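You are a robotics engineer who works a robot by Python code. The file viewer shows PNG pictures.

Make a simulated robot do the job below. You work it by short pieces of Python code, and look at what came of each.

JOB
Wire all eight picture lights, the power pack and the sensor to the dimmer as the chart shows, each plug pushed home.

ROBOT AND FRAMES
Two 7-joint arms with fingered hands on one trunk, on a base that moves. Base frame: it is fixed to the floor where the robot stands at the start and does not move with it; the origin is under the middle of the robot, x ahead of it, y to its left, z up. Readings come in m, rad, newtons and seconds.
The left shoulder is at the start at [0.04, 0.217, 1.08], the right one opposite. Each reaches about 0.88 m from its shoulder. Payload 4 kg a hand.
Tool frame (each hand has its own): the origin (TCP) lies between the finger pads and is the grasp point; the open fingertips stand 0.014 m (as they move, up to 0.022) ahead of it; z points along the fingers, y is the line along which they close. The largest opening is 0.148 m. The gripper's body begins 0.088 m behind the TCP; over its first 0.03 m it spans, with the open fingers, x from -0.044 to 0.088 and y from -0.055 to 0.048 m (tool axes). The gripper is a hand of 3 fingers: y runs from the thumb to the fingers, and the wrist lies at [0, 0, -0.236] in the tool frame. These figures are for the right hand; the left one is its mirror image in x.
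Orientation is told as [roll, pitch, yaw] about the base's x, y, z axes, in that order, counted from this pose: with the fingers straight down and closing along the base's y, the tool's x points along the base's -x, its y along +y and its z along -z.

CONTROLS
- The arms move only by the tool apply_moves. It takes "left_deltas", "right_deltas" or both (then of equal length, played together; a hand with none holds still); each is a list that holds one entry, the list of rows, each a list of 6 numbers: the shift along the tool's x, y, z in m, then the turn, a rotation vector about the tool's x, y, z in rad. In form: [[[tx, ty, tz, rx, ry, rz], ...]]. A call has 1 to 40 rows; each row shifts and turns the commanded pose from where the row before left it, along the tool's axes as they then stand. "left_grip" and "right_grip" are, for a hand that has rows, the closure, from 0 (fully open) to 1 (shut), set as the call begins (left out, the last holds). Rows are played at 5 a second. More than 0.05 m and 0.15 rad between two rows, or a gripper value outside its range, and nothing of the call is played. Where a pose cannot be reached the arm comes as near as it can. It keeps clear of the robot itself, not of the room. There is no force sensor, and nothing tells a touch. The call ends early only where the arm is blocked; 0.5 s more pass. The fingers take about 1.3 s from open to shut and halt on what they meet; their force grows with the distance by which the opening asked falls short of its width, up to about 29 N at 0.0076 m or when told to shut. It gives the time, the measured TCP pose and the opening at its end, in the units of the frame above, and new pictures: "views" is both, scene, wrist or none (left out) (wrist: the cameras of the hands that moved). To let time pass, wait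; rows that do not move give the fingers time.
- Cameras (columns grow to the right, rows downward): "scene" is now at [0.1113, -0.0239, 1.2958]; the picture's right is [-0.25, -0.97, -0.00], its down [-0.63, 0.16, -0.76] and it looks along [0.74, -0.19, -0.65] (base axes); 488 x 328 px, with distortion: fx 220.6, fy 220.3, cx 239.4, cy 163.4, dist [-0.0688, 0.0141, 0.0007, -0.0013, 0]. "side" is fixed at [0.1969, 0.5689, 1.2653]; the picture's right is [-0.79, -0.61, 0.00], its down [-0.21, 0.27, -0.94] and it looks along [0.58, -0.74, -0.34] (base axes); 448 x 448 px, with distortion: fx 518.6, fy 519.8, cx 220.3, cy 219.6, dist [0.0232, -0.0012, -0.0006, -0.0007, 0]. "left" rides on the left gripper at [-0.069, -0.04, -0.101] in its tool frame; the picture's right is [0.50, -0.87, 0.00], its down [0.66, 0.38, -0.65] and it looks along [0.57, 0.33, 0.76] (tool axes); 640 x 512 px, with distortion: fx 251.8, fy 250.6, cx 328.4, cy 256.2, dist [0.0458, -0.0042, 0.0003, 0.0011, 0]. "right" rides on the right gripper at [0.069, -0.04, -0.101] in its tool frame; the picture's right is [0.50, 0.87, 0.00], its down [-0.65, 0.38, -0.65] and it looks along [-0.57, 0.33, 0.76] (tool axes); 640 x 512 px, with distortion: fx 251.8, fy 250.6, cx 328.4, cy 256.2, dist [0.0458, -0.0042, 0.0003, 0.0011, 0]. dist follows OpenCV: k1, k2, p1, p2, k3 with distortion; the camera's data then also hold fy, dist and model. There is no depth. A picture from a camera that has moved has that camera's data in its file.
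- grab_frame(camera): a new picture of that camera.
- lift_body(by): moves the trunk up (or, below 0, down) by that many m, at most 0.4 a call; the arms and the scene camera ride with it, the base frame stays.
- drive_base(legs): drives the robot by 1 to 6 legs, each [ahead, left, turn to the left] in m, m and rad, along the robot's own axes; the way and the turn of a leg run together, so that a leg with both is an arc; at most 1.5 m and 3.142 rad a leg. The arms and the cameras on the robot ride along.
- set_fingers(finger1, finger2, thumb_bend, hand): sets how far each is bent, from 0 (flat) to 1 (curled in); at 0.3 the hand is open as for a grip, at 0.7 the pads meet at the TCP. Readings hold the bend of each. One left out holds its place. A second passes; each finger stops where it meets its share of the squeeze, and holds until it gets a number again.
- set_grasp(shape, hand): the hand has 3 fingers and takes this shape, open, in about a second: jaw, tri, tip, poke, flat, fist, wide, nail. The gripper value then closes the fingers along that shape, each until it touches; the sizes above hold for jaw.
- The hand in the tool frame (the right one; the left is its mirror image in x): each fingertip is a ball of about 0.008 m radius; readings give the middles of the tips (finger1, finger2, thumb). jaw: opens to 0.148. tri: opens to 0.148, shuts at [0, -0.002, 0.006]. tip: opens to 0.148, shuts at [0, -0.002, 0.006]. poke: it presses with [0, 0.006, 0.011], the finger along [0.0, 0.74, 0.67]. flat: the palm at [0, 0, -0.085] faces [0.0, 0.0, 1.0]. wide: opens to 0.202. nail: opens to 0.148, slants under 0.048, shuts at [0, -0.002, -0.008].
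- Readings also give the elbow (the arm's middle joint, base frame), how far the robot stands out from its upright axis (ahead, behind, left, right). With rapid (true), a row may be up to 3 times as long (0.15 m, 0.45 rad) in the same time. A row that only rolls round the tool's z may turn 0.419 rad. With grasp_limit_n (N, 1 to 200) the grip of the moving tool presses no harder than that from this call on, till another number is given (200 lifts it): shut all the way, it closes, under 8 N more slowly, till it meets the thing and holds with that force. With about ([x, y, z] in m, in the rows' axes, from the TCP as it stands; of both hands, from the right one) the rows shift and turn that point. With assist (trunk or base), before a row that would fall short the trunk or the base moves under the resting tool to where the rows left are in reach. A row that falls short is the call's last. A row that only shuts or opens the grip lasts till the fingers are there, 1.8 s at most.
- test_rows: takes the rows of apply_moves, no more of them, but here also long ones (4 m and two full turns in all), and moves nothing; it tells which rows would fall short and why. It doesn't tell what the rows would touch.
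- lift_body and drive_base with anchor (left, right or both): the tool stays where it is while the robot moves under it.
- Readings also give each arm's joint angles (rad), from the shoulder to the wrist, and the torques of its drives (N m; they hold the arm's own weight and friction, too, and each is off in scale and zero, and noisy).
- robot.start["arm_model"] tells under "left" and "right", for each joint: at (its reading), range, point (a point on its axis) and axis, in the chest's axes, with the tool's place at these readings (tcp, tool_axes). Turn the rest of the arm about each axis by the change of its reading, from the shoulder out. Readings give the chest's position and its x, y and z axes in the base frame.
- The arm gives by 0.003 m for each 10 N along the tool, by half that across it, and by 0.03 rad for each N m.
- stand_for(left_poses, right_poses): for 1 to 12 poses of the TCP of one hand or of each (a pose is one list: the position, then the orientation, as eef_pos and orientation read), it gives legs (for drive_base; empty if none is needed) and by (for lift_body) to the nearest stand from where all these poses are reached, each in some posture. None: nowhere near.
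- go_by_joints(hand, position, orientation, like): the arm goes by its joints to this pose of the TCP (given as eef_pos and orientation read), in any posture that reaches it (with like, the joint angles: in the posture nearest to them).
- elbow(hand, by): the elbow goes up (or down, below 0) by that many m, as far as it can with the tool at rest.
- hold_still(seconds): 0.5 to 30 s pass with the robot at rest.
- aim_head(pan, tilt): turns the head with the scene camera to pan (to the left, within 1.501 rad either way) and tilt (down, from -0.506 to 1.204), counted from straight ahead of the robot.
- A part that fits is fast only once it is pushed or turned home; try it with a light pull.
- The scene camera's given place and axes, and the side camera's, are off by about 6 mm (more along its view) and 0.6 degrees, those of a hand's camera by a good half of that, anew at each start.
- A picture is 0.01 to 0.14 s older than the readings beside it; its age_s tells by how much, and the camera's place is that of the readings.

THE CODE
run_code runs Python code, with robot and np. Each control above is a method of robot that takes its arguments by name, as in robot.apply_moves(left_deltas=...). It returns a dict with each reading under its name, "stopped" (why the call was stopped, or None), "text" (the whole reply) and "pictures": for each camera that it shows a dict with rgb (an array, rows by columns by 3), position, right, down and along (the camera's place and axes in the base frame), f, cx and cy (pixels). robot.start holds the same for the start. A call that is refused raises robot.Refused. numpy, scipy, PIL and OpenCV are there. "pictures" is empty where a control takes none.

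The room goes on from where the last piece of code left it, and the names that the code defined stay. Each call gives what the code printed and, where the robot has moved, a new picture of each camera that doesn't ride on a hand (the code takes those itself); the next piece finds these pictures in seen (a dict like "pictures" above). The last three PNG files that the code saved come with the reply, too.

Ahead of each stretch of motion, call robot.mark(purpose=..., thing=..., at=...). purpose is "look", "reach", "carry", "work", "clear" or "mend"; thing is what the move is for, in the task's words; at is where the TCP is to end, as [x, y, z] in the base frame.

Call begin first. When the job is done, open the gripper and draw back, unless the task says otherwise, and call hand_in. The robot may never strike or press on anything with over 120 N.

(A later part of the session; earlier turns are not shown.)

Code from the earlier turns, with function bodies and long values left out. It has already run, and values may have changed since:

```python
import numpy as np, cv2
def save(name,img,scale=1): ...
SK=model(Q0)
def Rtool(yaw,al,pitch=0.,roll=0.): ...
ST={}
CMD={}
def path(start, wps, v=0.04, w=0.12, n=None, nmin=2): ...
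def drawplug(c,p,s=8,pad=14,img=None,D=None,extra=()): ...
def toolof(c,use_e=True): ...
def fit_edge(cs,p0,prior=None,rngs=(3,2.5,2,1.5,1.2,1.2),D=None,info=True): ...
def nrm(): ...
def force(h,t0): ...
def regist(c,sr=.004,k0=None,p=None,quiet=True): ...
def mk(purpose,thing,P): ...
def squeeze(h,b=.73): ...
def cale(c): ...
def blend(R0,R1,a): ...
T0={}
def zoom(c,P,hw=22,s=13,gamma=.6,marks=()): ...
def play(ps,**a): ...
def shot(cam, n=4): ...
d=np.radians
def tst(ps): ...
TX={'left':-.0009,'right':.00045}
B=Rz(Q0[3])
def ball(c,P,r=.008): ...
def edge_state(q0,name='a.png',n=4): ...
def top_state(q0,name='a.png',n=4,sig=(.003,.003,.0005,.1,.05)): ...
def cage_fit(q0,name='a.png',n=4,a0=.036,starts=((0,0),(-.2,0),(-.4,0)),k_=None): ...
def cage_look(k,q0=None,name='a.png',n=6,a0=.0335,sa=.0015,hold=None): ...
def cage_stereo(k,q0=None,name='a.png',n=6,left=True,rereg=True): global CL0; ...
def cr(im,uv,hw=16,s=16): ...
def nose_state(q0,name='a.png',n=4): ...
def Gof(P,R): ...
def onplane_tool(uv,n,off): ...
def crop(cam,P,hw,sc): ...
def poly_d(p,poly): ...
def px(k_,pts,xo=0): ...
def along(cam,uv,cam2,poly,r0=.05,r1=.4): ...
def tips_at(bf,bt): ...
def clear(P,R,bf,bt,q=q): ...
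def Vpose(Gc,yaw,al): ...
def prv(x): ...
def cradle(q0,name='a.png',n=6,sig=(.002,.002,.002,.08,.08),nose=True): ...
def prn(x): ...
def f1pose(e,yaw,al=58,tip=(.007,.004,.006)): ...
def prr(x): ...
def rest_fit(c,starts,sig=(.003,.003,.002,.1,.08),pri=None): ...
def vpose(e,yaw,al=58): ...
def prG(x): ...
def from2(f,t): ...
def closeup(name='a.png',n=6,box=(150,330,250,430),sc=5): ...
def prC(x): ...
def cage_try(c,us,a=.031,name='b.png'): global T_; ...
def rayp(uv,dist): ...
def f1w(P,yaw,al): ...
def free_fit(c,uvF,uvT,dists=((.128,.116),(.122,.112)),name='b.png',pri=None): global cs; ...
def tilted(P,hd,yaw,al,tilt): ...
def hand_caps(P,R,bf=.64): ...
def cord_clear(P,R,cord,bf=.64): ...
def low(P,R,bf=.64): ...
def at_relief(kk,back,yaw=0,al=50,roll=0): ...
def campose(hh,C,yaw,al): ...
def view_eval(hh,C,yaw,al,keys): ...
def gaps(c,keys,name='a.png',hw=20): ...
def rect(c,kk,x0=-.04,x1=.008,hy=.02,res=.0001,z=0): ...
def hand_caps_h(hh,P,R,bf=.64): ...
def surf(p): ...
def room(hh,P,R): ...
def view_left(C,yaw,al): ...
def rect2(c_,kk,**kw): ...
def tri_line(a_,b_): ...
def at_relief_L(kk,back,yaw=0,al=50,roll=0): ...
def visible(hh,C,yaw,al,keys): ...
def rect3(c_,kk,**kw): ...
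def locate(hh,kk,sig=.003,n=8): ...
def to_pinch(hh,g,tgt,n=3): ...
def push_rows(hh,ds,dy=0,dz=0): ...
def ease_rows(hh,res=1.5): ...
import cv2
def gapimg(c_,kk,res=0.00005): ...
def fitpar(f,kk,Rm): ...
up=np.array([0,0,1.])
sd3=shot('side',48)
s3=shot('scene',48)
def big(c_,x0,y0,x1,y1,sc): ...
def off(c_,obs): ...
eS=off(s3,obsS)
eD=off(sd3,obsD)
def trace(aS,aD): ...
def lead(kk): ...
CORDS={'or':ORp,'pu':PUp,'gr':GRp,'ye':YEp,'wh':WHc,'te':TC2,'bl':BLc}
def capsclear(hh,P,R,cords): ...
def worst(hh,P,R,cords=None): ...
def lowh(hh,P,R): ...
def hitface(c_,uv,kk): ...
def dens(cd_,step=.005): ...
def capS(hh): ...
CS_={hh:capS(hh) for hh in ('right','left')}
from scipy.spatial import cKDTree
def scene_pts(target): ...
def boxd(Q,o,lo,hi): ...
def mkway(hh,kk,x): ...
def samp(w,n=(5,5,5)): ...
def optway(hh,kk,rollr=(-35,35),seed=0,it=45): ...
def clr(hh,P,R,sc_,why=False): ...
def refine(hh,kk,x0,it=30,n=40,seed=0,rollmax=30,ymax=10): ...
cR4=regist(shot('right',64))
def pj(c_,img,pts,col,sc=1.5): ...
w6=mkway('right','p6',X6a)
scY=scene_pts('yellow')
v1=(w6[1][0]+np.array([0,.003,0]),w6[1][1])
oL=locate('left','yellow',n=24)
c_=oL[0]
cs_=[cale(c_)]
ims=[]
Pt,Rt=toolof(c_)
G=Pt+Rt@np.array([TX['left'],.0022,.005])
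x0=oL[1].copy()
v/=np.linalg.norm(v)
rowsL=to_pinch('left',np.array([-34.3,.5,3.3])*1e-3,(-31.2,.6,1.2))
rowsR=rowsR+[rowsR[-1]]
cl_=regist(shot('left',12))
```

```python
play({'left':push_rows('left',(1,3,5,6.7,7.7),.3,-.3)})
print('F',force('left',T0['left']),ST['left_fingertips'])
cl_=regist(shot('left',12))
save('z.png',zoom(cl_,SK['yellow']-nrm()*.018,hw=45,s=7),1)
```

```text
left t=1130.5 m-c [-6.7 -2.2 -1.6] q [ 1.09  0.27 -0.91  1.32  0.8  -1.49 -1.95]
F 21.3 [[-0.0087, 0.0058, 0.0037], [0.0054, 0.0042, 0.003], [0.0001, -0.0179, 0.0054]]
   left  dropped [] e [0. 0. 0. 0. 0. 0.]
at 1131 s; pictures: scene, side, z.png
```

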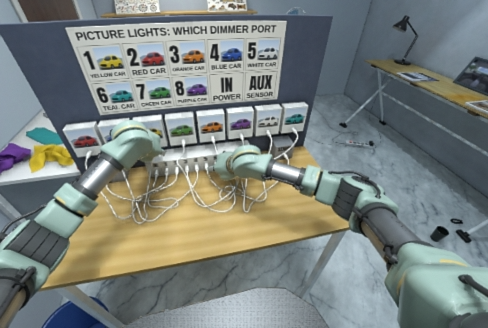

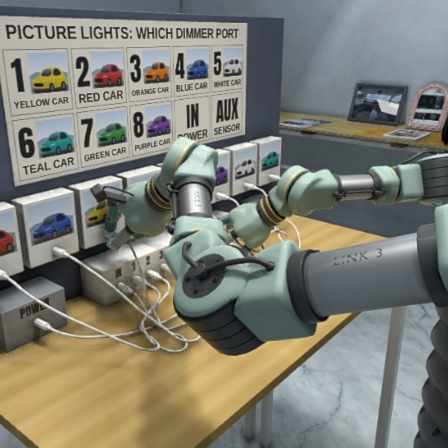

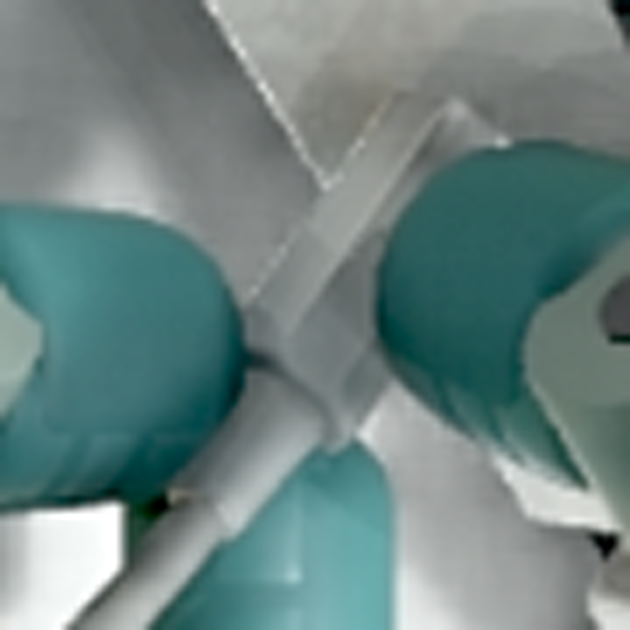

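```python
play({'left':ease_rows('left')})
def tr2(cam,pts,sc,cam2,poly,r0=.1,r1=.45):
    o=[along(cam,((u+.5)/sc-.5,(v+.5)/sc-.5),cam2,poly,r0,r1) for u,v in pts]
    print(np.round([x[0] for x in o],3).tolist(),np.round([x[1] for x in o],1)); return np.array([x[0] for x in o])
polyS=np.array([(217.5,169.5),(220,172.5),(226,174.3),(235,174.5),(245,173),(255,170),(264,167.3),(270,168)])-eS
polyD=np.array([(207,253),(215,256.5),(225,258.3),(236,257),(246,252.5),(256,246),(266,238),(277,229)])-eD
a1=tr2(cR4,[(735,355),(780,353),(830,351),(880,349),(950,349)],1.5,s3,polyS)
a2=tr2(cR4,[(735,355),(780,353),(830,351),(880,349),(950,349)],1.5,sd3,polyD)
pu=tr2(cR4,[(893,130),(895,180),(880,250),(853,315),(825,380),(800,435),(780,463)],1.5,s3,np.array([(243,140),(242.5,150),(242,156),(241.5,162),(240,172),(238,181),(234,188)])-eS)
pu=tr2(cR4,[(893,130),(895,180),(880,250),(853,315),(825,380),(800,435),(780,463)],1.5,sd3,np.array([(220,185),(228,192),(238,204),(246,216),(254,229),(260,241),(265,252),(268,262),(267,275),(262,282)])-eD)
c8=tr2(cR4,[(768,280),(790,340),(812,410),(822,445)],1.5,sd3,np.array([(231,243.5),(240,246),(250,250),(260,256),(270,263),(280,268)])-eD)
cA=tr2(cR4,[(857,255),(853,350),(835,440),(820,520)],1.5,sd3,np.array([(238,237),(246,241),(254,247),(263,254),(275,262),(290,273),(302,282)])-eD)
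```

```text
left mc -6.7 back 5.7
  left t=1131.3 m-c [-2.2 -1.8 -1.8] q [ 1.09  0.28 -0.91  1.35  0.8  -1.5  -1.94]
[[0.785, -0.247, 0.817], [0.78, -0.267, 0.819], [0.776, -0.286, 0.822], [0.773, -0.302, 0.827], [0.769, -0.32, 0.835]] [0.  0.1 0.  0.  0. ]
[[0.785, -0.247, 0.818], [0.781, -0.267, 0.821], [0.777, -0.285, 0.825], [0.774, -0.301, 0.83], [0.769, -0.319, 0.837]] [0.1 0.1 0.1 0.  0. ]
[[0.859, -0.304, 0.906], [0.846, -0.3, 0.915], [0.829, -0.294, 0.912], [0.808, -0.288, 0.895], [0.78, -0.277, 0.874], [0.748, -0.263, 0.857], [0.727, -0.251, 0.841]] [0. 0. 0. 0. 0. 0. 0.]
[[0.858, -0.297, 0.934], [0.847, -0.297, 0.925], [0.829, -0.294, 0.915], [0.811, -0.286, 0.906], [0.785, -0.276, 0.89], [0.725, -0.263, 0.806], [0.732, -0.252, 0.851]] [0. 0. 0. 0. 0. 0. 0.]
[[0.822, -0.271, 0.827], [0.788, -0.272, 0.825], [0.743, -0.272, 0.815], [0.718, -0.271, 0.808]] [0.  0.1 0.  0.1]
[[0.819, -0.303, 0.829], [0.773, -0.294, 0.819], [0.723, -0.277, 0.814], [0.669, -0.258, 0.808]] [0. 0. 0. 0.]
at 1131 s; pictures: scene, side
```

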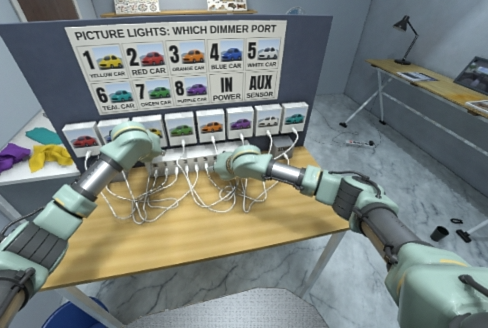

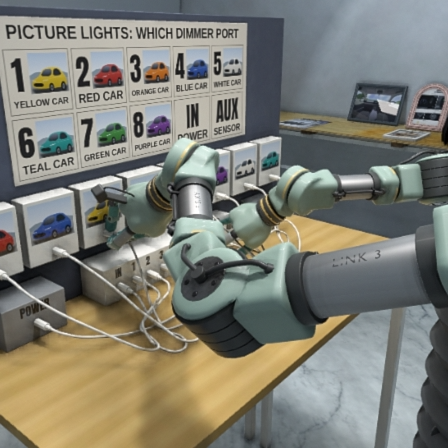

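```python
CORDS['pu']=np.array([SK['purple'],[.859,-.301,.921],[.846,-.299,.919],[.829,-.294,.913],[.809,-.287,.901],[.782,-.277,.883],[.748,-.263,.858],[.727,-.251,.843],[.706,-.232,.833]])
CORDS['te2']=np.array([[.814,-.197,.826],[.798,-.207,.822],[.785,-.247,.818],[.781,-.267,.821],[.777,-.285,.826],[.774,-.301,.831],[.769,-.32,.838],[.762,-.35,.853],[.76,-.372,.868]])
XAs=[refine('right','AUX',x0,it=14,n=36,rollmax=36) for x0 in ([3,42,-30,-22,8,17,-45,35,78,-50,35,0,-5,-5],[-8,48,10,-18,-5,20,-45,-20,70,-70,-30,0,0,0],[-8,52,-10,-18,0,20,-30,5,70,-60,10,0,0,0])]
```

```text
right AUX [8.0, 33.0, -25.0, -24.0, 10.0, 30.0, -31.0, 35.0, 85.0, -65.0, 31.0, -8.0, 1.0, -7.0] 5.9
     [(21.5, 'pu', 150), (13.8, 'pu', 30), (5.8, 'pu', 150), (1.7, 'pu', 150), (4.1, 'pu', 150), (3.2, 'pu', 150), (1.5, 'pu', 150), (1.8, 'pu', 150), (1.3, 'pu', 150), (0.1, 'p8c', 150), (-2.6, 'p8c', 150), (-2.4, 'p8c', 150)]
right AUX [-10.0, 52.0, 11.0, -19.0, -1.0, 16.0, -55.0, -26.0, 80.0, -62.0, -33.0, 7.0, -6.0, 0.0] 12.0
     [(31.7, 'te', 30), (25.3, 'te', 30), (16.4, 'te2', 30), (3.1, 'pu', 150), (-7.1, 'pu', 150), (-9.1, 'pu', 150), (-7.9, 'te2', 30), (-6.9, 'te2', 30), (-5.4, 'pu', 150), (-5.3, 'pu', 150), (-6.2, 'pu', 150), (-7.7, 'p8c', 150)]
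right AUX [-7.0, 33.0, 7.0, -8.0, 0.0, 29.0, -44.0, 21.0, 82.0, -70.0, -2.0, -4.0, 6.0, -3.0] 7.3
     [(24.4, 'pu', 150), (13.0, 'pu', 270), (0.5, 'pu', 270), (-4.1, 'pu', 150), (-2.3, 'pu', 270), (-1.1, 'purplec', 270), (0.9, 'purplec', 270), (-0.2, 'purplec', 270), (1.0, 'purplec', 270), (-0.1, 'pu', 150), (-2.5, 'te2', 30), (-4.0, 'pu', 150)]
at 1131 s; pictures: none, as the robot has not moved
```

```python
scA=scene_pts('AUX'); L=[]
for yaw in range(-15,16,5):
    for al in (28,33,38,43,48,53,58):
        for ro in range(-42,43,6):
            P_,R_=at_relief('AUX',.0325,yaw,al,ro); L.append((clr('right',P_,R_,scA,True),yaw,al,ro))
L.sort(key=lambda x:-x[0][0]); 
for x in L[:14]: print(x)
```

```text
((-0.3, 'pu', 150), 15, 43, 0)
((-0.4, 'pu', 150), 15, 38, 6)
((-1.0, 'te2', 150), 15, 58, -36)
((-1.1, 'table', 150), 15, 58, -42)
((-1.2, 'pu', 150), 10, 58, -36)
((-2.1, 'wh', 30), 15, 33, 12)
((-2.4, 'te2', 150), -15, 38, -24)
((-2.7, 'table', 150), 10, 58, -42)
((-2.7, 'pu', 150), 15, 33, 6)
((-2.9, 'te2', 150), 10, 58, -30)
((-3.0, 'te2', 150), -15, 33, -30)
((-3.0, 'pu', 150), 15, 38, 0)
((-3.1, 'pu', 150), 10, 33, -24)
((-3.1, 'dimmer', 270), 15, 28, -30)
at 1131 s; pictures: none, as the robot has not moved
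```

```python
ALLC=dict(CORDS)
def split(target):
    global CORDS
    CORDS={'x':np.array([[0,0,0],[0,0,.01]])}; hard=scene_pts(target); CORDS=ALLC; return hard
hardA=split('AUX')
def soft(hh,P,R):
    o=capsclear(hh,P,R,ALLC); return [(n,round(v[0]*1e3),v[1]) for n,v in o.items() if v[0]<.003]
for yaw in (0,5,10,15):
    for al in (38,45,52):
        for ro in (-18,-9,0,9):
            P_,R_=at_relief('AUX',.0325,yaw,al,ro); hc=clr('right',P_,R_,hardA,True)
            if hc[0]>-1: print(yaw,al,ro,hc,soft('right',P_,R_))
```

```text
5 52 -18 (0.6, 'p8c', 150) [('pu', -10, 150), ('te2', -10, 150)]
10 38 9 (-0.7, 'p8c', 150) [('pu', -4, 150), ('wh', 0, 30), ('te', 0, 30), ('te2', -2, 30)]
10 45 -18 (0.9, 'p8c', 150) [('pu', -10, 150), ('te2', -6, 150)]
10 52 -18 (3.0, 'p8c', 150) [('pu', -11, 270), ('te2', -11, 150)]
10 52 -9 (-0.9, 'p8c', 150) [('pu', -7, 270), ('te2', -7, 150)]
15 38 -18 (1.4, 'p8c', 150) [('pu', -9, 150), ('te2', -4, 150)]
15 38 -9 (-0.2, 'p8c', 150) [('pu', -11, 270), ('te2', 0, 150)]
15 38 0 (-0.0, 'p8c', 150) [('pu', -3, 150)]
15 38 9 (1.8, 'p8c', 150) [('pu', 1, 150), ('wh', -2, 30), ('te', -3, 30), ('te2', -1, 30)]
15 45 -18 (3.1, 'p8c', 150) [('pu', -8, 270), ('te2', -7, 150)]
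15 45 -9 (0.6, 'p8c', 150) [('pu', -9, 270), ('te2', -4, 150)]
15 45 0 (-0.4, 'p8c', 150) [('pu', 1, 150), ('wh', 1, 30), ('te', 1, 30), ('te2', -2, 30)]
15 45 9 (0.4, 'p8c', 150) [('wh', -6, 30), ('te', -7, 30), ('te2', -10, 30)]
15 52 -18 (4.8, 'p8c', 150) [('pu', -12, 270), ('te2', -11, 150)]
15 52 -9 (1.6, 'p8c', 150) [('pu', -6, 270), ('te2', -8, 150)]
15 52 0 (-0.5, 'p8c', 150) [('wh', -3, 30), ('te', -3, 30), ('te2', -11, 30)]
15 52 9 (-0.8, 'p8c', 150) [('wh', -9, 30), ('te', -9, 30), ('te2', -8, 30)]
at 1131 s; pictures: none, as the robot has not moved
```

```python
def softtree():
    return cKDTree(np.vstack([dens(c_) for c_ in ALLC.values()]))
STREE=softtree()
def softc(hh,P,R):
    pts,rr,nn=CS_[hh]; return (STREE.query(P+pts@R.T)[0]-rr-.002).min()
def refine2(hh,kk,x0,it=16,n=36,seed=0,ymax=18):
    rng=np.random.default_rng(seed); hd=split(kk)
    lo=np.array([-ymax,33,-36,-28,-20,12,-70,-50,50,-90,-70,-20,-15,-25.]); hi=np.array([ymax,55,36,-2,20,32,-5,50,85,-15,70,20,10,25.])
    def cost(x):
        w=mkway(hh,kk,x); sm=samp(w,(4,6,4))[2:]
        c_=np.array([clr(hh,p,r,hd) for p,r in sm])*1e3; s_=np.array([softc(hh,p,r) for p,r in sm])*1e3
        Ps=np.array([p for p,_ in w]); L_=np.linalg.norm(np.diff(Ps,axis=0),axis=1).sum()-np.linalg.norm(Ps[0]-Ps[-1])
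        return np.log(np.exp(-c_/1.5).sum()+np.exp(-(s_+4)/2.5).sum())*1.5+L_*30+.005*np.abs(x[11:]).sum()+.02*abs(x[0])
    m=np.array(x0,float); sg=np.array([3,4,5,5,6,4,12,12,8,12,14,8,6,10.]); best=(cost(np.clip(m,lo,hi)),np.clip(m,lo,hi))
    for i in range(it):
        X=np.clip(m+sg*rng.standard_normal((n,14)),lo,hi); f=np.array([cost(x) for x in X]); o=f.argsort()[:7]
        if f[o[0]]<best[0]: best=(f[o[0]],X[o[0]])
        sg=.7*sg+.3*np.sqrt(((X[o]-m)**2).mean(0)); m=X[o].mean(0)
    x=best[1]; w=mkway(hh,kk,x); print(hh,kk,np.round(x).tolist(),round(best[0],1))
    for p,r_ in samp(w)[4:]: print('    ',np.round(p,3),clr(hh,p,r_,hd,True),soft(hh,p,r_))
    return x
XA1=refine2('right','AUX',[15,40,3,-14,-6,20,-40,-22,65,-60,-25,0,0,5])
XA2=refine2('right','AUX',[12,50,-30,-22,8,17,-45,30,75,-55,35,0,-5,0])
```

```text
right AUX [18.0, 41.0, 3.0, -25.0, -3.0, 32.0, -42.0, -21.0, 73.0, -79.0, -39.0, -2.0, -2.0, -7.0] 1.4
     [ 0.773 -0.329  0.92 ] (40.6, 'purplec', 270) []
     [ 0.781 -0.326  0.907] (30.7, 'purplec', 270) []
     [ 0.784 -0.322  0.899] (24.3, 'purplec', 270) []
     [ 0.788 -0.319  0.891] (18.6, 'purplec', 270) []
     [ 0.791 -0.315  0.883] (14.9, 'purplec', 270) []
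     [ 0.794 -0.312  0.875] (13.5, 'purplec', 270) []
     [ 0.798 -0.309  0.866] (12.5, 'purplec', 270) [('pu', 1, 150), ('te', 0, 30), ('te2', 2, 30)]
     [ 0.803 -0.308  0.86 ] (9.9, 'purplec', 270) [('pu', 0, 150), ('wh', 2, 30), ('te', -2, 30), ('te2', 0, 30)]
     [ 0.808 -0.307  0.854] (6.3, 'purplec', 270) [('pu', 0, 150), ('wh', -1, 30), ('te', -1, 30), ('te2', 1, 30)]
     [ 0.813 -0.307  0.847] (3.5, 'purplec', 270) [('pu', -2, 150), ('wh', -1, 30), ('te', -1, 30), ('te2', 1, 30)]
     [ 0.818 -0.306  0.841] (4.2, 'purplec', 270) [('pu', 0, 150), ('wh', 0, 30), ('te', -1, 30), ('te2', 1, 30)]
     [ 0.823 -0.306  0.834] (2.0, 'p8c', 150) [('pu', 2, 150), ('wh', 0, 30), ('te', 0, 30), ('te2', 2, 30)]
right AUX [12.0, 34.0, -27.0, -28.0, 19.0, 32.0, -48.0, 43.0, 73.0, -83.0, 47.0, -3.0, -0.0, -5.0] 2.7
     [ 0.77  -0.257  0.919] (53.9, 'orangec', 270) []
     [ 0.777 -0.258  0.907] (46.7, 'orangec', 270) []
     [ 0.781 -0.264  0.899] (46.1, 'orangec', 270) []
     [ 0.785 -0.269  0.891] (42.6, 'p8c', 150) [('pu', 0, 30)]
     [ 0.789 -0.274  0.882] (33.1, 'p8c', 150) []
     [ 0.792 -0.279  0.874] (23.9, 'p8c', 150) []
     [ 0.796 -0.284  0.866] (15.5, 'p8c', 150) [('pu', 2, 150)]
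     [ 0.802 -0.288  0.859] (8.7, 'p8c', 150) [('pu', 3, 150)]
     [ 0.807 -0.291  0.853] (4.5, 'p8c', 150) [('pu', 1, 150)]
     [ 0.813 -0.295  0.847] (1.6, 'p8c', 150) [('pu', -1, 150), ('te2', -1, 150)]
     [ 0.818 -0.299  0.84 ] (0.2, 'p8c', 150) [('pu', -3, 150), ('te2', -3, 150)]
     [ 0.824 -0.303  0.834] (-0.2, 'dimmer', 270) [('pu', -4, 150), ('te2', -5, 150)]
at 1131 s; pictures: none, as the robot has not moved
```

```python
wA=mkway('right','AUX',XA1)
for C in ([.860,.097,1.07],[.860,.105,1.07],[.860,.09,1.07]):
    view_eval('left',C,-28,35,['blue','yellow','IN']); print(visible('left',C,-28,35,['blue','yellow','IN'])[2])
Pc,Rc=CMD['right']
print(np.round(Pc,4),np.round(w6[3][0],4))
outR=[(w6[2][0],w6[2][1]),v1,(np.array([.787,-.222,.930]),w6[1][1]),(np.array([.775,-.285,.945]),blend(w6[1][1],wA[0][1],.7)),(wA[0][0]*.35+wA[1][0]*.65,wA[1][1])]
psR=[(Pc,Rc)]+path(CMD['right'],outR,n=19)
VL3=campose('left',[.860,.099,1.07],-28,35)
Pc,Rc=CMD['left']; psL=[(Pc,Rc)]+path(CMD['left'],[(Pc+up*.022-nrm()*.012,blend(Rc,VL3[1],.12)),VL3],n=10); psL+=[psL[-1]]*(len(psR)-len(psL))
tst({'right':psR,'left':psL})
sc6=scene_pts('p6')
print([clr('right',p,r,sc6,True) for p,r in psR]); print([clr('left',p,r,scY,True) for p,r in psL[:11]])
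```

```text
left [0.86, 0.097, 1.07] -28 35 TCP [0.85  0.024 0.964] xmax 0.883 ['blue 16/16°', 'yellow 18/14°', 'IN 25/2°']
{'yellow': (18, 14)}
left [0.86, 0.105, 1.07] -28 35 TCP [0.85  0.032 0.964] xmax 0.883 ['blue 16/16°', 'yellow 18/14°', 'IN 26/2°']
{'blue': (16, 16), 'yellow': (18, 14)}
left [0.86, 0.09, 1.07] -28 35 TCP [0.85  0.017 0.964] xmax 0.883 ['blue 16/16°', 'yellow 17/14°', 'IN 25/2°']
{'yellow': (17, 14)}
[ 0.8293 -0.2     0.8328] [ 0.8254 -0.1996  0.8339]
20 rows: every row is in reach
left fingertips at the last pose, as now bent (base frame): [[0.852, 0.031, 0.958], [0.848, 0.017, 0.96], [0.868, 0.014, 0.969]]
right fingertips at the last pose, as now bent (base frame): [[0.77, -0.342, 0.923], [0.765, -0.327, 0.924], [0.785, -0.328, 0.937]]
[(-10.2, 'te2', 30), (-9.9, 'te2', 30), (-3.6, 'te2', 30), (5.7, 'or', 30), (6.9, 'or', 270), (2.3, 'or', 150), (13.2, 'or', 30), (25.2, 'or', 150), (28.9, 'or', 150), (32.7, 'pu', 30), (33.3, 'pu', 30), (32.4, 'pu', 30), (31.3, 'pu', 30), (31.3, 'pu', 30), (32.5, 'pu', 30), (35.7, 'pu', 30), (39.9, 'pu', 150), (37.6, 'pu', 150), (39.7, 'te', 30), (33.8, 'te', 30)]
[(2.7, 'lights', 270), (5.6, 'ye', 30), (12.6, 'ye', 30), (16.0, 'lights', 270), (17.6, 'lights', 270), (18.8, 'lights', 270), (19.7, 'lights', 270), (20.3, 'lights', 270), (20.6, 'lights', 270), (20.7, 'lights', 270), (20.6, 'lights', 270)]
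at 1131 s; pictures: scene, side
```

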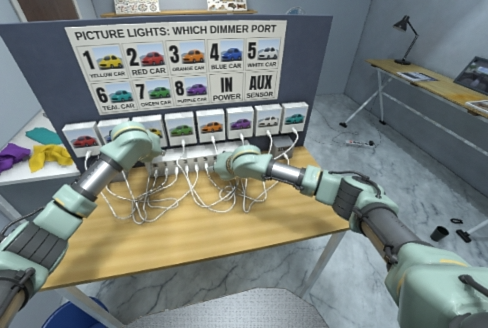

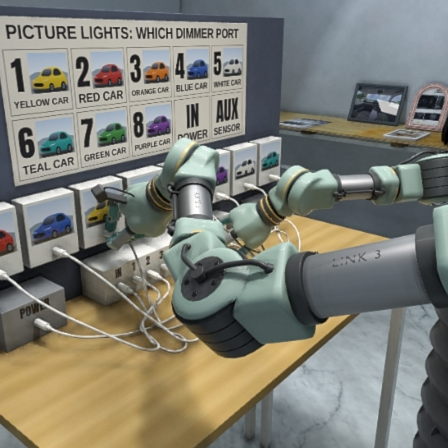

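```python
Pc,Rc=CMD['right']
outR=[(Pc+B@np.array([-.010,0,.011]),Rc),(w6[2][0]+up*.003,w6[2][1]),(v1[0]+np.array([0,.001,0]),v1[1]),(np.array([.787,-.222,.930]),w6[1][1]),(np.array([.775,-.285,.945]),blend(w6[1][1],wA[0][1],.7)),(wA[0][0]*.35+wA[1][0]*.65,wA[1][1])]
psR=[(Pc,Rc)]+path(CMD['right'],outR,n=19)
VL3=campose('left',[.860,.106,1.07],-28,35)
Pc,Rc=CMD['left']; psL=[(Pc,Rc)]+path(CMD['left'],[(Pc+up*.022-nrm()*.012,blend(Rc,VL3[1],.12)),VL3],n=10); psL+=[psL[-1]]*(len(psR)-len(psL))
print([clr('right',p,r,sc6,True) for p,r in psR[:9]])
mk('reach',"plug in AUX (right); left hand lets go of the yellow light's plug",wA[-1][0])
play({'right':psR,'left':psL},right_grip=.865,left_grip=.86)
cR5=regist(shot('right',16)); cL5=regist(shot('left',64))
im=cv2.resize(cR5['rgb'],None,fx=1.5,fy=1.5,interpolation=cv2.INTER_CUBIC).copy()
for n,col in [('pu',(200,0,255)),('wh',(255,0,0)),('te',(0,200,200)),('te2',(0,100,255)),('or',(255,128,0))]: pj(cR5,im,ALLC[n],col)
save('R.png',im,1)
save('g.png',np.hstack([gapimg(cL5,kk) for kk in ['blue','yellow','IN']]),1)
```

```text
[(-10.2, 'te2', 30), (-9.8, 'te2', 30), (-2.0, 'te2', 30), (5.2, 'or', 30), (5.8, 'or', 270), (3.1, 'or', 150), (13.3, 'or', 30), (25.3, 'or', 150), (29.0, 'or', 150)]
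  right t=1136.1 m-c [ 0.3 -0.9  1.6] q [ 1.34  0.83 -1.34  1.75  1.34 -1.29 -2.08]
  left t=1136.1 m-c [ 0.6 -3.  -1.3] q [ 1.25  0.36 -0.84  1.2   1.45 -1.65 -2.54]
   right  dropped [] e [0. 0. 0. 0. 0. 0.]
   left  dropped [] e [0. 0. 0. 0. 0. 0.]
at 1136 s; pictures: scene, side, R.png, g.png
```

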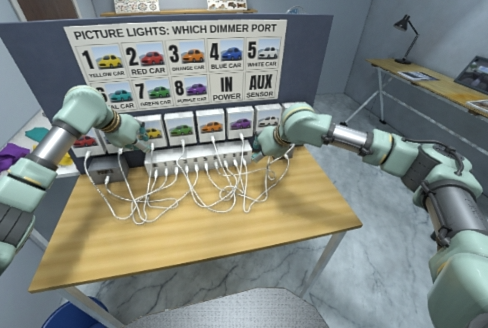

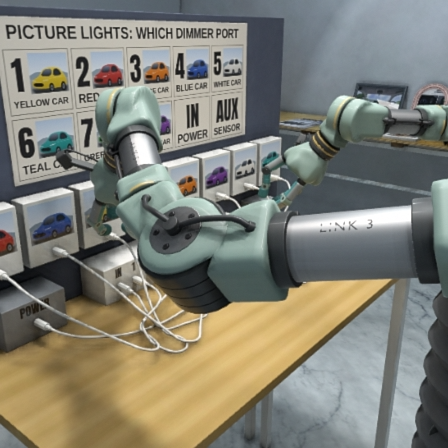

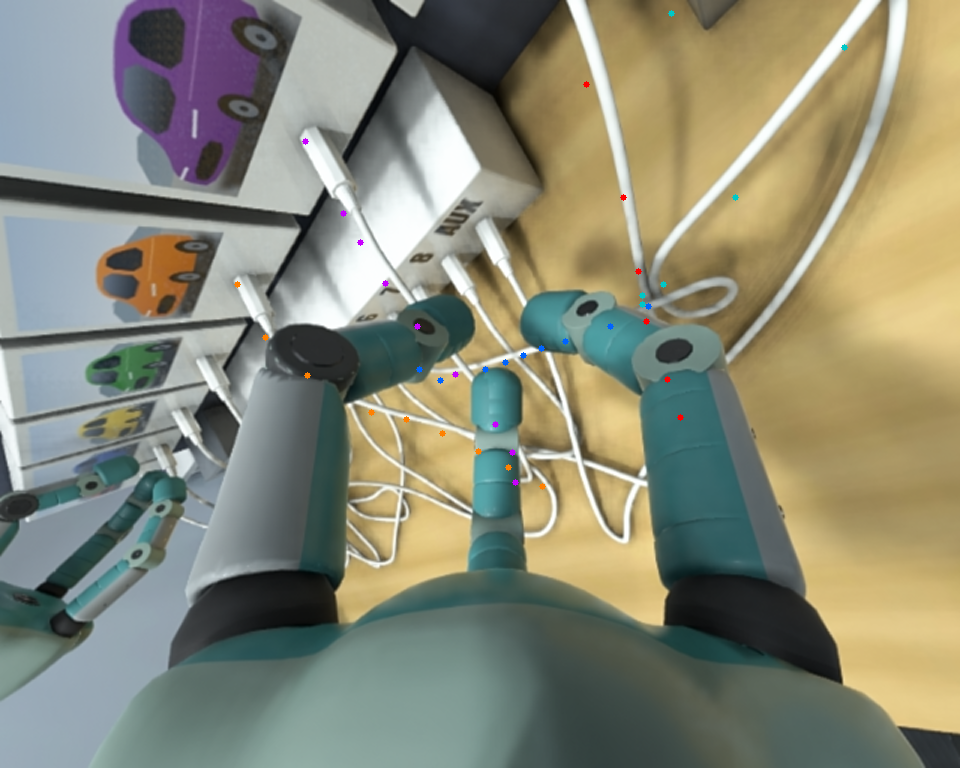

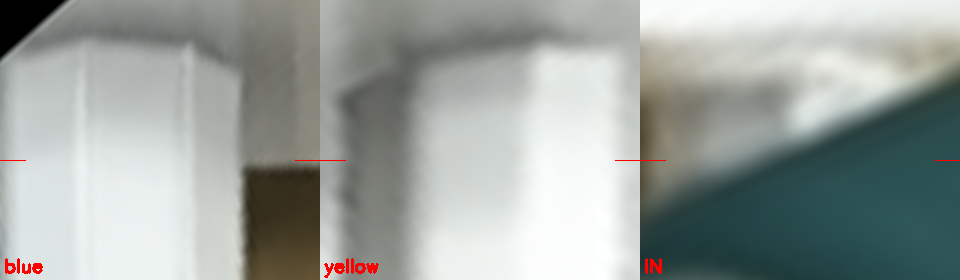

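```python
pre=(wA[2][0]*.42+wA[3][0]*.58,blend(wA[2][1],wA[3][1],.7))
psR=path(CMD['right'],[wA[1],wA[2],pre],n=10)
LB=(np.array([.70,.12,1.02]),Rtool(d(-18),d(42)))
psL=path(CMD['left'],[LB],n=10)
if tst({'right':psR,'left':psL}):
    mk('reach',"plug in AUX (right); left hand draws back",wA[-1][0])
    play({'right':psR,'left':psL})
    oR=locate('right','AUX',n=16)
    save('o.png',oR[3],1); save('R.png',oR[0]['rgb'],1.5)
```

```text
10 rows: every row is in reach
left fingertips at the last pose, as now bent (base frame): [[0.702, 0.134, 1.008], [0.692, 0.103, 1.008], [0.717, 0.112, 1.027]]
right fingertips at the last pose, as now bent (base frame): [[0.816, -0.324, 0.838], [0.806, -0.293, 0.839], [0.83, -0.303, 0.857]]
  right t=1138.5 m-c [ 3.1 -1.2  1.2] q [ 1.2   0.69 -1.34  1.48  1.21 -1.03 -2.25]
  left t=1138.5 m-c [-0.3 -2.1 -1.3] q [ 1.16  0.83 -0.82  2.04  1.6  -1.84 -1.91]
   right  dropped [] e [0. 0. 0. 0. 0. 0.]
   edges [137] sd mm [0.41 0.59 0.85] deg [0.5 0.7]
right AUX plug-nominal [ 1.4  5.4 -2.8] pinch rel plug front [-43.4  -5.4  17.6] tips [[-42.7, -21.2, 12.3], [-52.7, 9.4, 13.2], [-28.5, 0.1, 30.2]] m-c [1.  1.3 1.3]
at 1139 s; pictures: scene, side, o.png, R.png
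```

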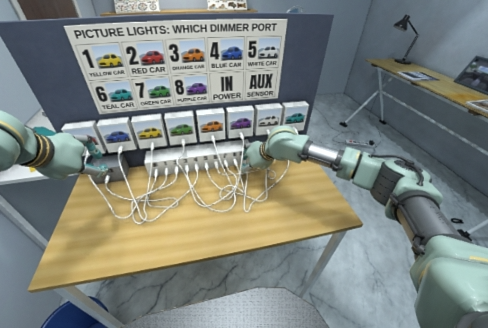

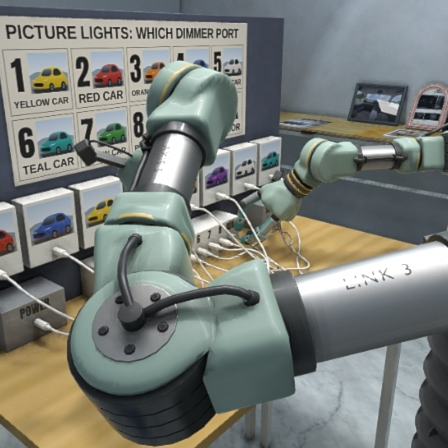

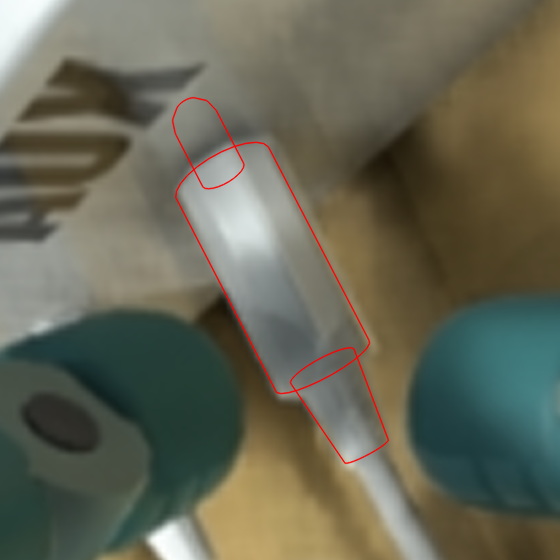

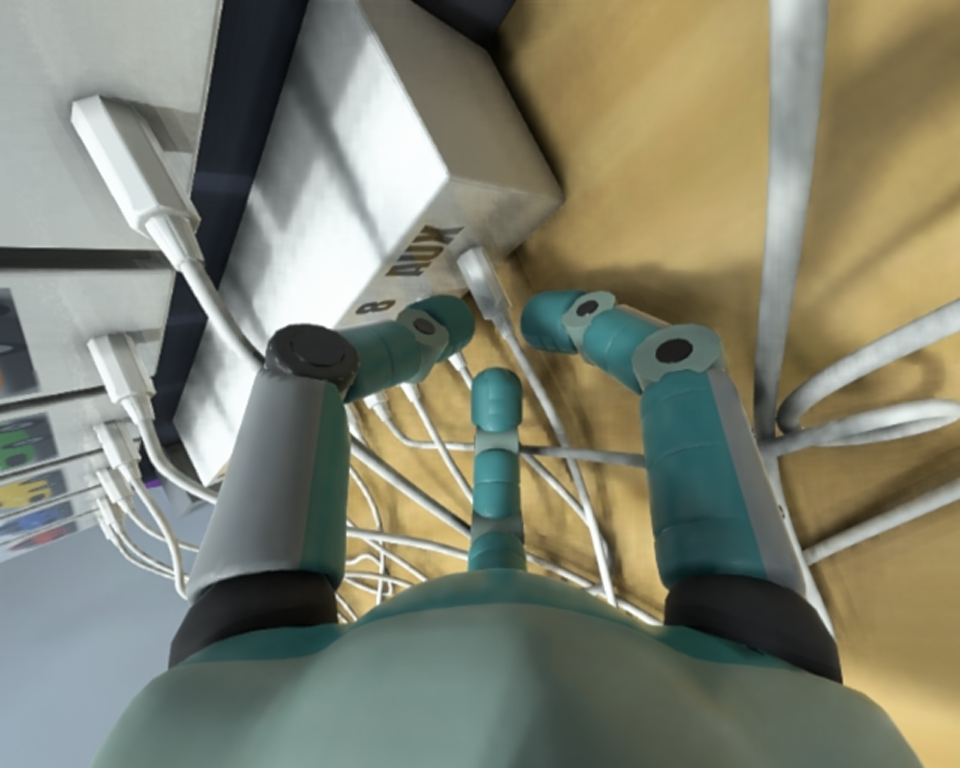

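```python
rowsR=to_pinch('right',np.array([-42.8,-4.3,16.0])*1e-3,(-32.8,0,1.0))
rowsR=[(p,blend(r,wA[3][1],a)) for (p,r),a in zip(rowsR,(.35,.8,1))]
play({'right':rowsR})
oR=locate('right','AUX',n=16)
save('o.png',oR[3],1); save('R.png',oR[0]['rgb'],1.5)
```

```text
right t=1139.5 m-c [ 1.9 -0.   1.2] q [ 1.18  0.66 -1.34  1.41  1.2  -0.98 -2.3 ]
   right  dropped [] e [0. 0. 0. 0. 0. 0.]
   edges [130] sd mm [0.26 0.37 0.52] deg [0.5 0.6]
right AUX plug-nominal [-1.1 -1.4  2.7] pinch rel plug front [-31.1   5.   -3.1] tips [[-30.4, -10.8, -8.6], [-40.5, 19.8, -7.5], [-16.2, 10.4, 9.5]] m-c [0.8 0.6 1.2]
at 1140 s; pictures: scene, side, o.png, R.png
```

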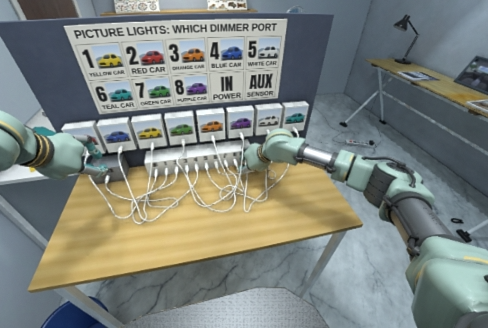

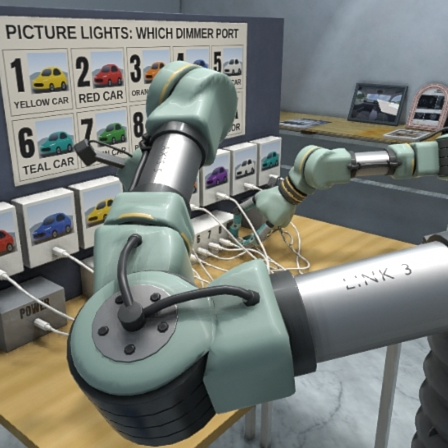

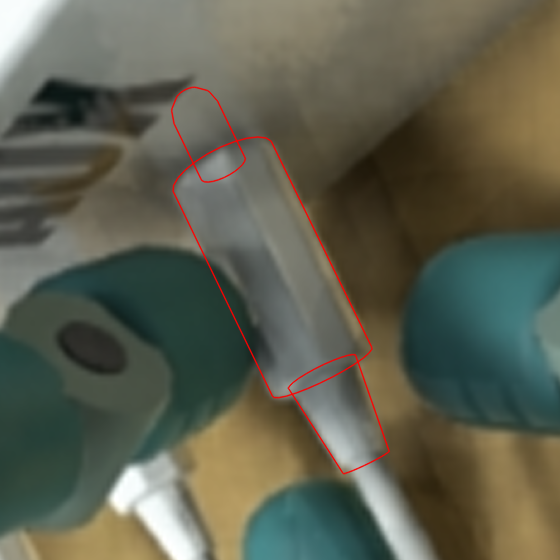

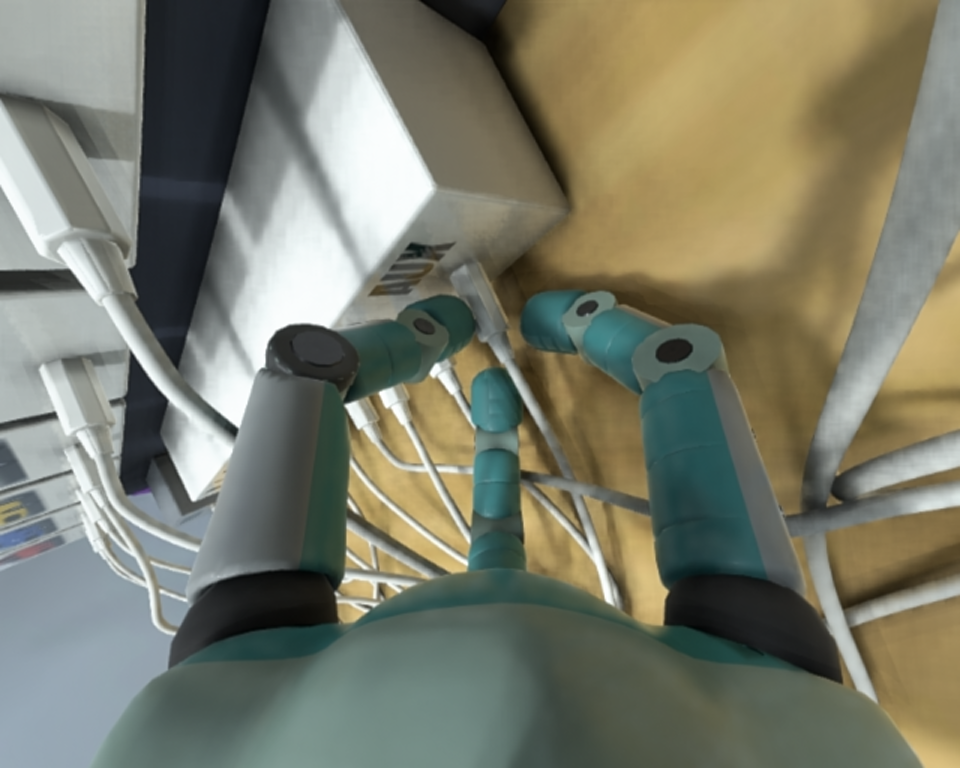

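```python
rowsR=to_pinch('right',np.array([-31.8,4.0,-1.6])*1e-3,(-32.8,0.2,0.6))[1:]
play({'right':rowsR})
oR=locate('right','AUX',n=16)
T0['right']=np.array(ST['right_joint torques'])
save('o.png',oR[3],1)
```

```text
right t=1140.5 m-c [1.9 0.5 1.8] q [ 1.18  0.66 -1.33  1.41  1.2  -0.98 -2.31]
   right  dropped [] e [0. 0. 0. 0. 0. 0.]
   edges [119] sd mm [0.32 0.5  0.68] deg [0.6 0.6]
right AUX plug-nominal [-0.8  1.7  0.8] pinch rel plug front [-32.4  -1.9   0.9] tips [[-31.7, -17.6, -4.6], [-41.7, 12.9, -3.4], [-17.5, 3.5, 13.5]] m-c [0.9 0.7 1. ]
at 1140 s; pictures: scene, side, o.png
```

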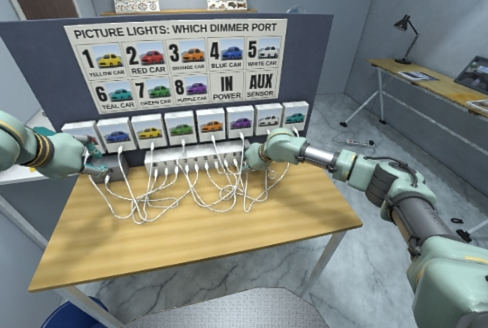

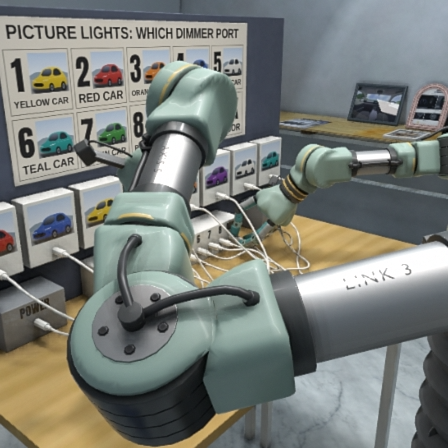

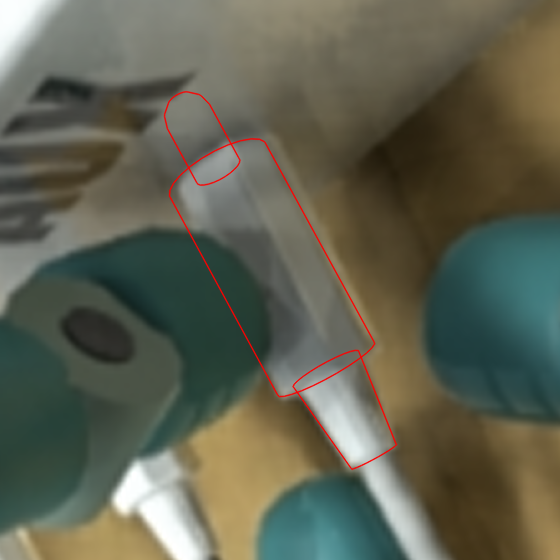

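```python
mk('work',"plug in AUX, press home",CMD['right'][0]+nrm()*.003)
squeeze('right',.74)
print(force('right',T0['right']))
play({'right':push_rows('right',(1,3,5.5,7.5,8.8),0,0)})
print('F',force('right',T0['right']),ST['right_fingertips'])
cr_=regist(shot('right',12))
save('z.png',zoom(cr_,SK['AUX']-nrm()*.018,hw=50,s=7),1)
```

```text
tips [[8.1, 1.7, 4.8], [-7.7, 1.8, 4.0], [0.3, -18.9, 6.6]]
3.4
  right t=1142.8 m-c [-4.3 -0.1  1.8] q [ 1.19  0.65 -1.34  1.38  1.23 -0.97 -2.34]
F 14.4 [[0.007, 0.0053, 0.0032], [-0.0082, 0.0035, 0.0039], [0.0008, -0.0172, 0.0048]]
   right  dropped [] e [0. 0. 0. 0. 0. 0.]
at 1143 s; pictures: scene, side, z.png
```

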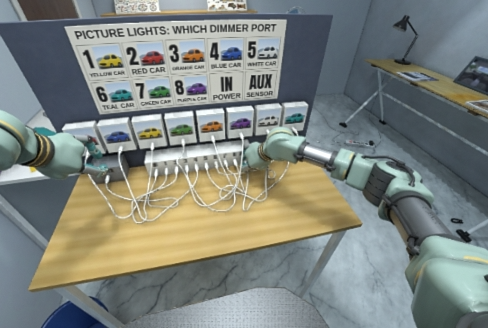

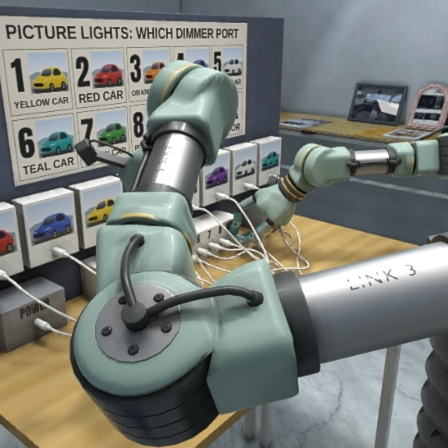

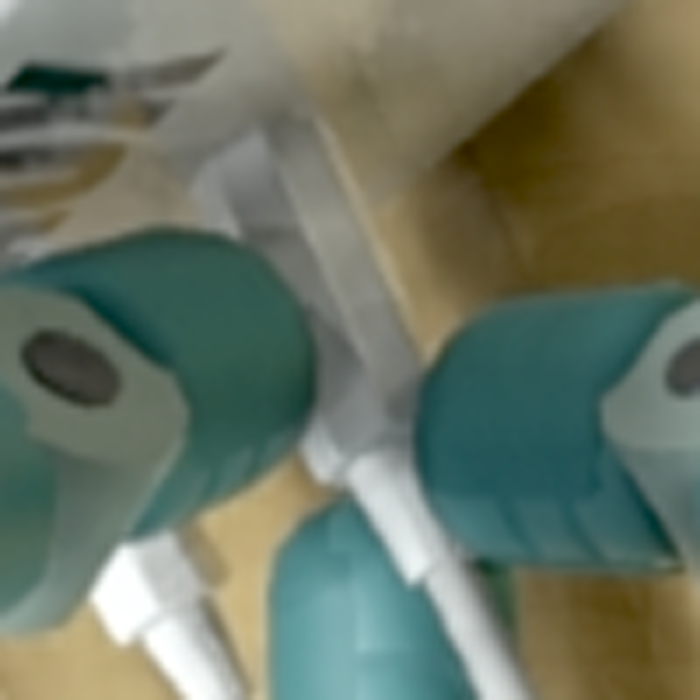

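```python
play({'right':push_rows('right',(.9,1.6),0,0)})
print('F',force('right',T0['right']),ST['right_fingertips'])
play({'right':ease_rows('right')})
for C,yaw in (([.850,-.285,1.072],28),([.850,-.295,1.072],28),([.850,-.295,1.072],35),([.850,-.285,1.072],38)):
    view_eval('right',C,yaw,35,['p6','p7','p8','AUX','purple']); print(visible('right',C,yaw,35,['p6','p7','p8','AUX','purple'])[2])
```

```text
right t=1143.2 m-c [-4.4 -1.1  1.8] q [ 1.19  0.65 -1.34  1.37  1.23 -0.97 -2.34]
F 14.9 [[0.0063, 0.0046, 0.0029], [-0.0103, 0.0035, 0.0047], [0.0008, -0.0172, 0.0048]]
right mc -4.4 back 3.4
  right t=1144.2 m-c [-1.2 -1.   1.6] q [ 1.19  0.65 -1.34  1.38  1.22 -0.97 -2.33]
right [0.85, -0.285, 1.072] 28 35 TCP [ 0.84  -0.212  0.966] xmax 0.873 ['p6 26/2°', 'p7 25/2°', 'p8 24/2°', 'AUX 24/2°', 'purple 16/16°']
{'p8': (24, 2), 'AUX': (24, 2), 'purple': (16, 16)}
right [0.85, -0.295, 1.072] 28 35 TCP [ 0.84  -0.222  0.966] xmax 0.873 ['p6 26/2°', 'p7 25/2°', 'p8 24/2°', 'AUX 24/2°', 'purple 16/16°']
{'p8': (24, 2), 'AUX': (24, 2), 'purple': (16, 16)}
right [0.85, -0.295, 1.072] 35 35 TCP [ 0.831 -0.224  0.966] xmax 0.862 ['p6 26/2°', 'p7 25/2°', 'p8 24/2°', 'AUX 24/2°', 'purple 16/16°']
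{'p8': (24, 2), 'AUX': (24, 2), 'purple': (16, 16)}
right [0.85, -0.285, 1.072] 38 35 TCP [ 0.827 -0.215  0.966] xmax 0.858 ['p6 26/2°', 'p7 25/2°', 'p8 24/2°', 'AUX 24/2°', 'purple 16/16°']
{'p8': (24, 2), 'AUX': (24, 2), 'purple': (16, 16)}
at 1144 s; pictures: scene, side
```

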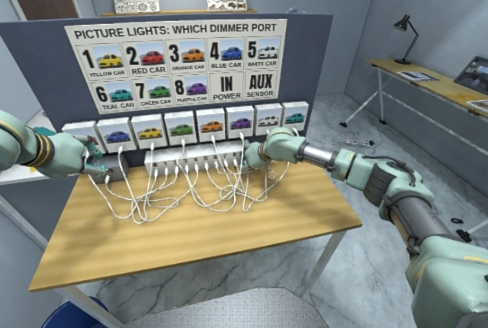

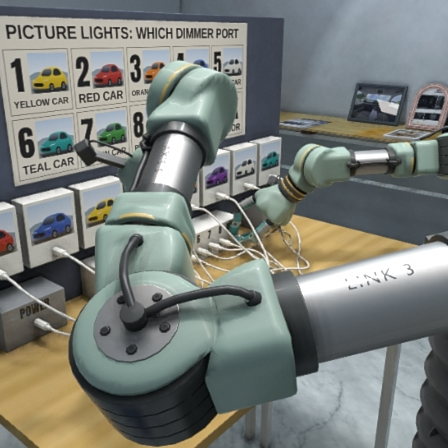

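```python
scA=scene_pts('AUX'); L=[]
for y in (-.28,-.29,-.30,-.32,-.335,-.35):
    for x in (.848,.854):
        for z in (1.06,1.08):
            for yaw in (12,20,28,38):
                for al in (28,35,44):
                    P_,R_,v_=visible('right',[x,y,z],yaw,al,['p6','AUX','purple','p8'])
                    if all(k_ in v_ for k_ in ('p6','AUX','purple')):
                        cc_=clr('right',P_,R_,scA,True)
                        if cc_[0]>6: L.append((v_['p6'][0],x,y,z,yaw,al,np.round(P_,3).tolist(),cc_,v_))
L.sort(key=lambda x:x[0]); print(len(L))
for x in L[:10]: print(x)
```

```text
13
(26, 0.848, -0.32, 1.06, 28, 28, [0.826, -0.253, 0.952], (24.1, 'pu', 30), {'p6': (26, 2), 'AUX': (23, 2), 'purple': (15, 18), 'p8': (24, 2)})
(26, 0.848, -0.32, 1.06, 38, 28, [0.815, -0.258, 0.952], (23.7, 'pu', 30), {'p6': (26, 2), 'AUX': (23, 2), 'purple': (15, 18), 'p8': (24, 2)})
(26, 0.854, -0.32, 1.06, 28, 28, [0.832, -0.253, 0.952], (22.2, 'purplec', 30), {'p6': (26, 1), 'AUX': (23, 1), 'purple': (15, 15)})
(26, 0.854, -0.32, 1.06, 38, 28, [0.821, -0.258, 0.952], (22.4, 'purplec', 30), {'p6': (26, 1), 'AUX': (23, 1), 'purple': (15, 15), 'p8': (24, 1)})
(27, 0.854, -0.3, 1.08, 38, 28, [0.821, -0.238, 0.972], (43.2, 'lights', 270), {'p6': (27, 1), 'AUX': (25, 1), 'purple': (16, 14), 'p8': (25, 1)})
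(27, 0.848, -0.335, 1.06, 38, 35, [0.825, -0.265, 0.954], (19.0, 'purplec', 30), {'p6': (27, 2), 'AUX': (23, 2), 'purple': (15, 17)})
(27, 0.854, -0.335, 1.06, 28, 28, [0.832, -0.268, 0.952], (15.9, 'purplec', 30), {'p6': (27, 1), 'AUX': (23, 1), 'purple': (15, 15)})
(28, 0.848, -0.32, 1.08, 38, 28, [0.815, -0.258, 0.972], (41.3, 'purplec', 30), {'p6': (28, 2), 'AUX': (25, 2), 'purple': (17, 16), 'p8': (26, 2)})
(28, 0.854, -0.32, 1.08, 38, 28, [0.821, -0.258, 0.972], (39.6, 'purplec', 30), {'p6': (28, 1), 'AUX': (25, 1), 'purple': (16, 14), 'p8': (26, 1)})
(29, 0.848, -0.335, 1.08, 28, 28, [0.826, -0.268, 0.972], (34.4, 'lights', 270), {'p6': (29, 2), 'AUX': (25, 2), 'purple': (17, 15), 'p8': (26, 2)})
at 1144 s; pictures: none, as the robot has not moved
```

```python
VR=campose('right',[.848,-.32,1.062],28,28)
Pc,Rc=CMD['right']
outR=[(Pc+B@np.array([-.012,-.001,.012]),Rc),wA[2],wA[1],(np.array([.785,-.318,.938]),blend(wA[1][1],VR[1],.4)),VR]
psR=[(Pc,Rc)]+path(CMD['right'],outR,n=14)
LB2=(np.array([.56,.27,1.06]),Rtool(d(-10),d(45)))
psL=path(CMD['left'],[LB2],n=15)
print([(clr('right',p,r,hardA,True),soft('right',p,r)) for p,r in psR])
if tst({'right':psR,'left':psL}):
    mk('clear',"plug in AUX (right); left hand draws back",VR[0])
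    play({'right':psR,'left':psL},right_grip=.865,left_grip=0.0)
    cR6=regist(shot('right',64))
    row1=[gapimg(cR6,kk) for kk in ['p6','p7','p8','AUX']]
    row2=[gapimg(cR6,kk) for kk in ['purple','orange','p5','p4']]
    save('g.png',np.vstack([np.hstack(row1),np.hstack(row2)]),1)
    save('R.png',cR6['rgb'],1.5)
```

```text
[((-0.9, 'dimmer', 270), [('wh', 1, 30), ('te', 3, 30)]), ((2.8, 'purplec', 270), [('pu', 1, 150), ('wh', 0, 30), ('te', 1, 30)]), ((2.9, 'purplec', 270), [('pu', -1, 150), ('wh', -1, 30), ('te', -1, 30), ('te2', 2, 30)]), ((11.1, 'purplec', 270), [('pu', 1, 150), ('te', -2, 30), ('te2', 0, 30)]), ((15.2, 'purplec', 270), [('pu', 3, 150)]), ((21.4, 'purplec', 270), []), ((30.0, 'purplec', 270), []), ((31.0, 'purplec', 270), []), ((31.9, 'purplec', 270), []), ((32.1, 'purplec', 270), []), ((31.0, 'purplec', 270), []), ((31.4, 'purplec', 30), []), ((23.5, 'purplec', 30), []), ((24.0, 'purplec', 30), []), ((26.0, 'purplec', 30), [])]
15 rows: every row is in reach
left fingertips at the last pose, as now bent (base frame): [[0.561, 0.284, 1.049], [0.555, 0.252, 1.049], [0.578, 0.264, 1.069]]
right fingertips at the last pose, as now bent (base frame): [[0.827, -0.262, 0.95], [0.821, -0.246, 0.951], [0.843, -0.246, 0.96]]
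  right t=1148.4 m-c [2.6 0.4 1. ] q [ 1.49  0.48 -1.35  1.2   1.75 -1.45 -2.5 ]
  left t=1148.4 m-c [ 0.9 -1.3 -1.3] q [ 0.91  1.54 -0.57  2.38  1.71 -1.42 -2.03]
   right  dropped [] e [0. 0. 0. 0. 0. 0.]
at 1148 s; pictures: scene, side, g.png, R.png
```

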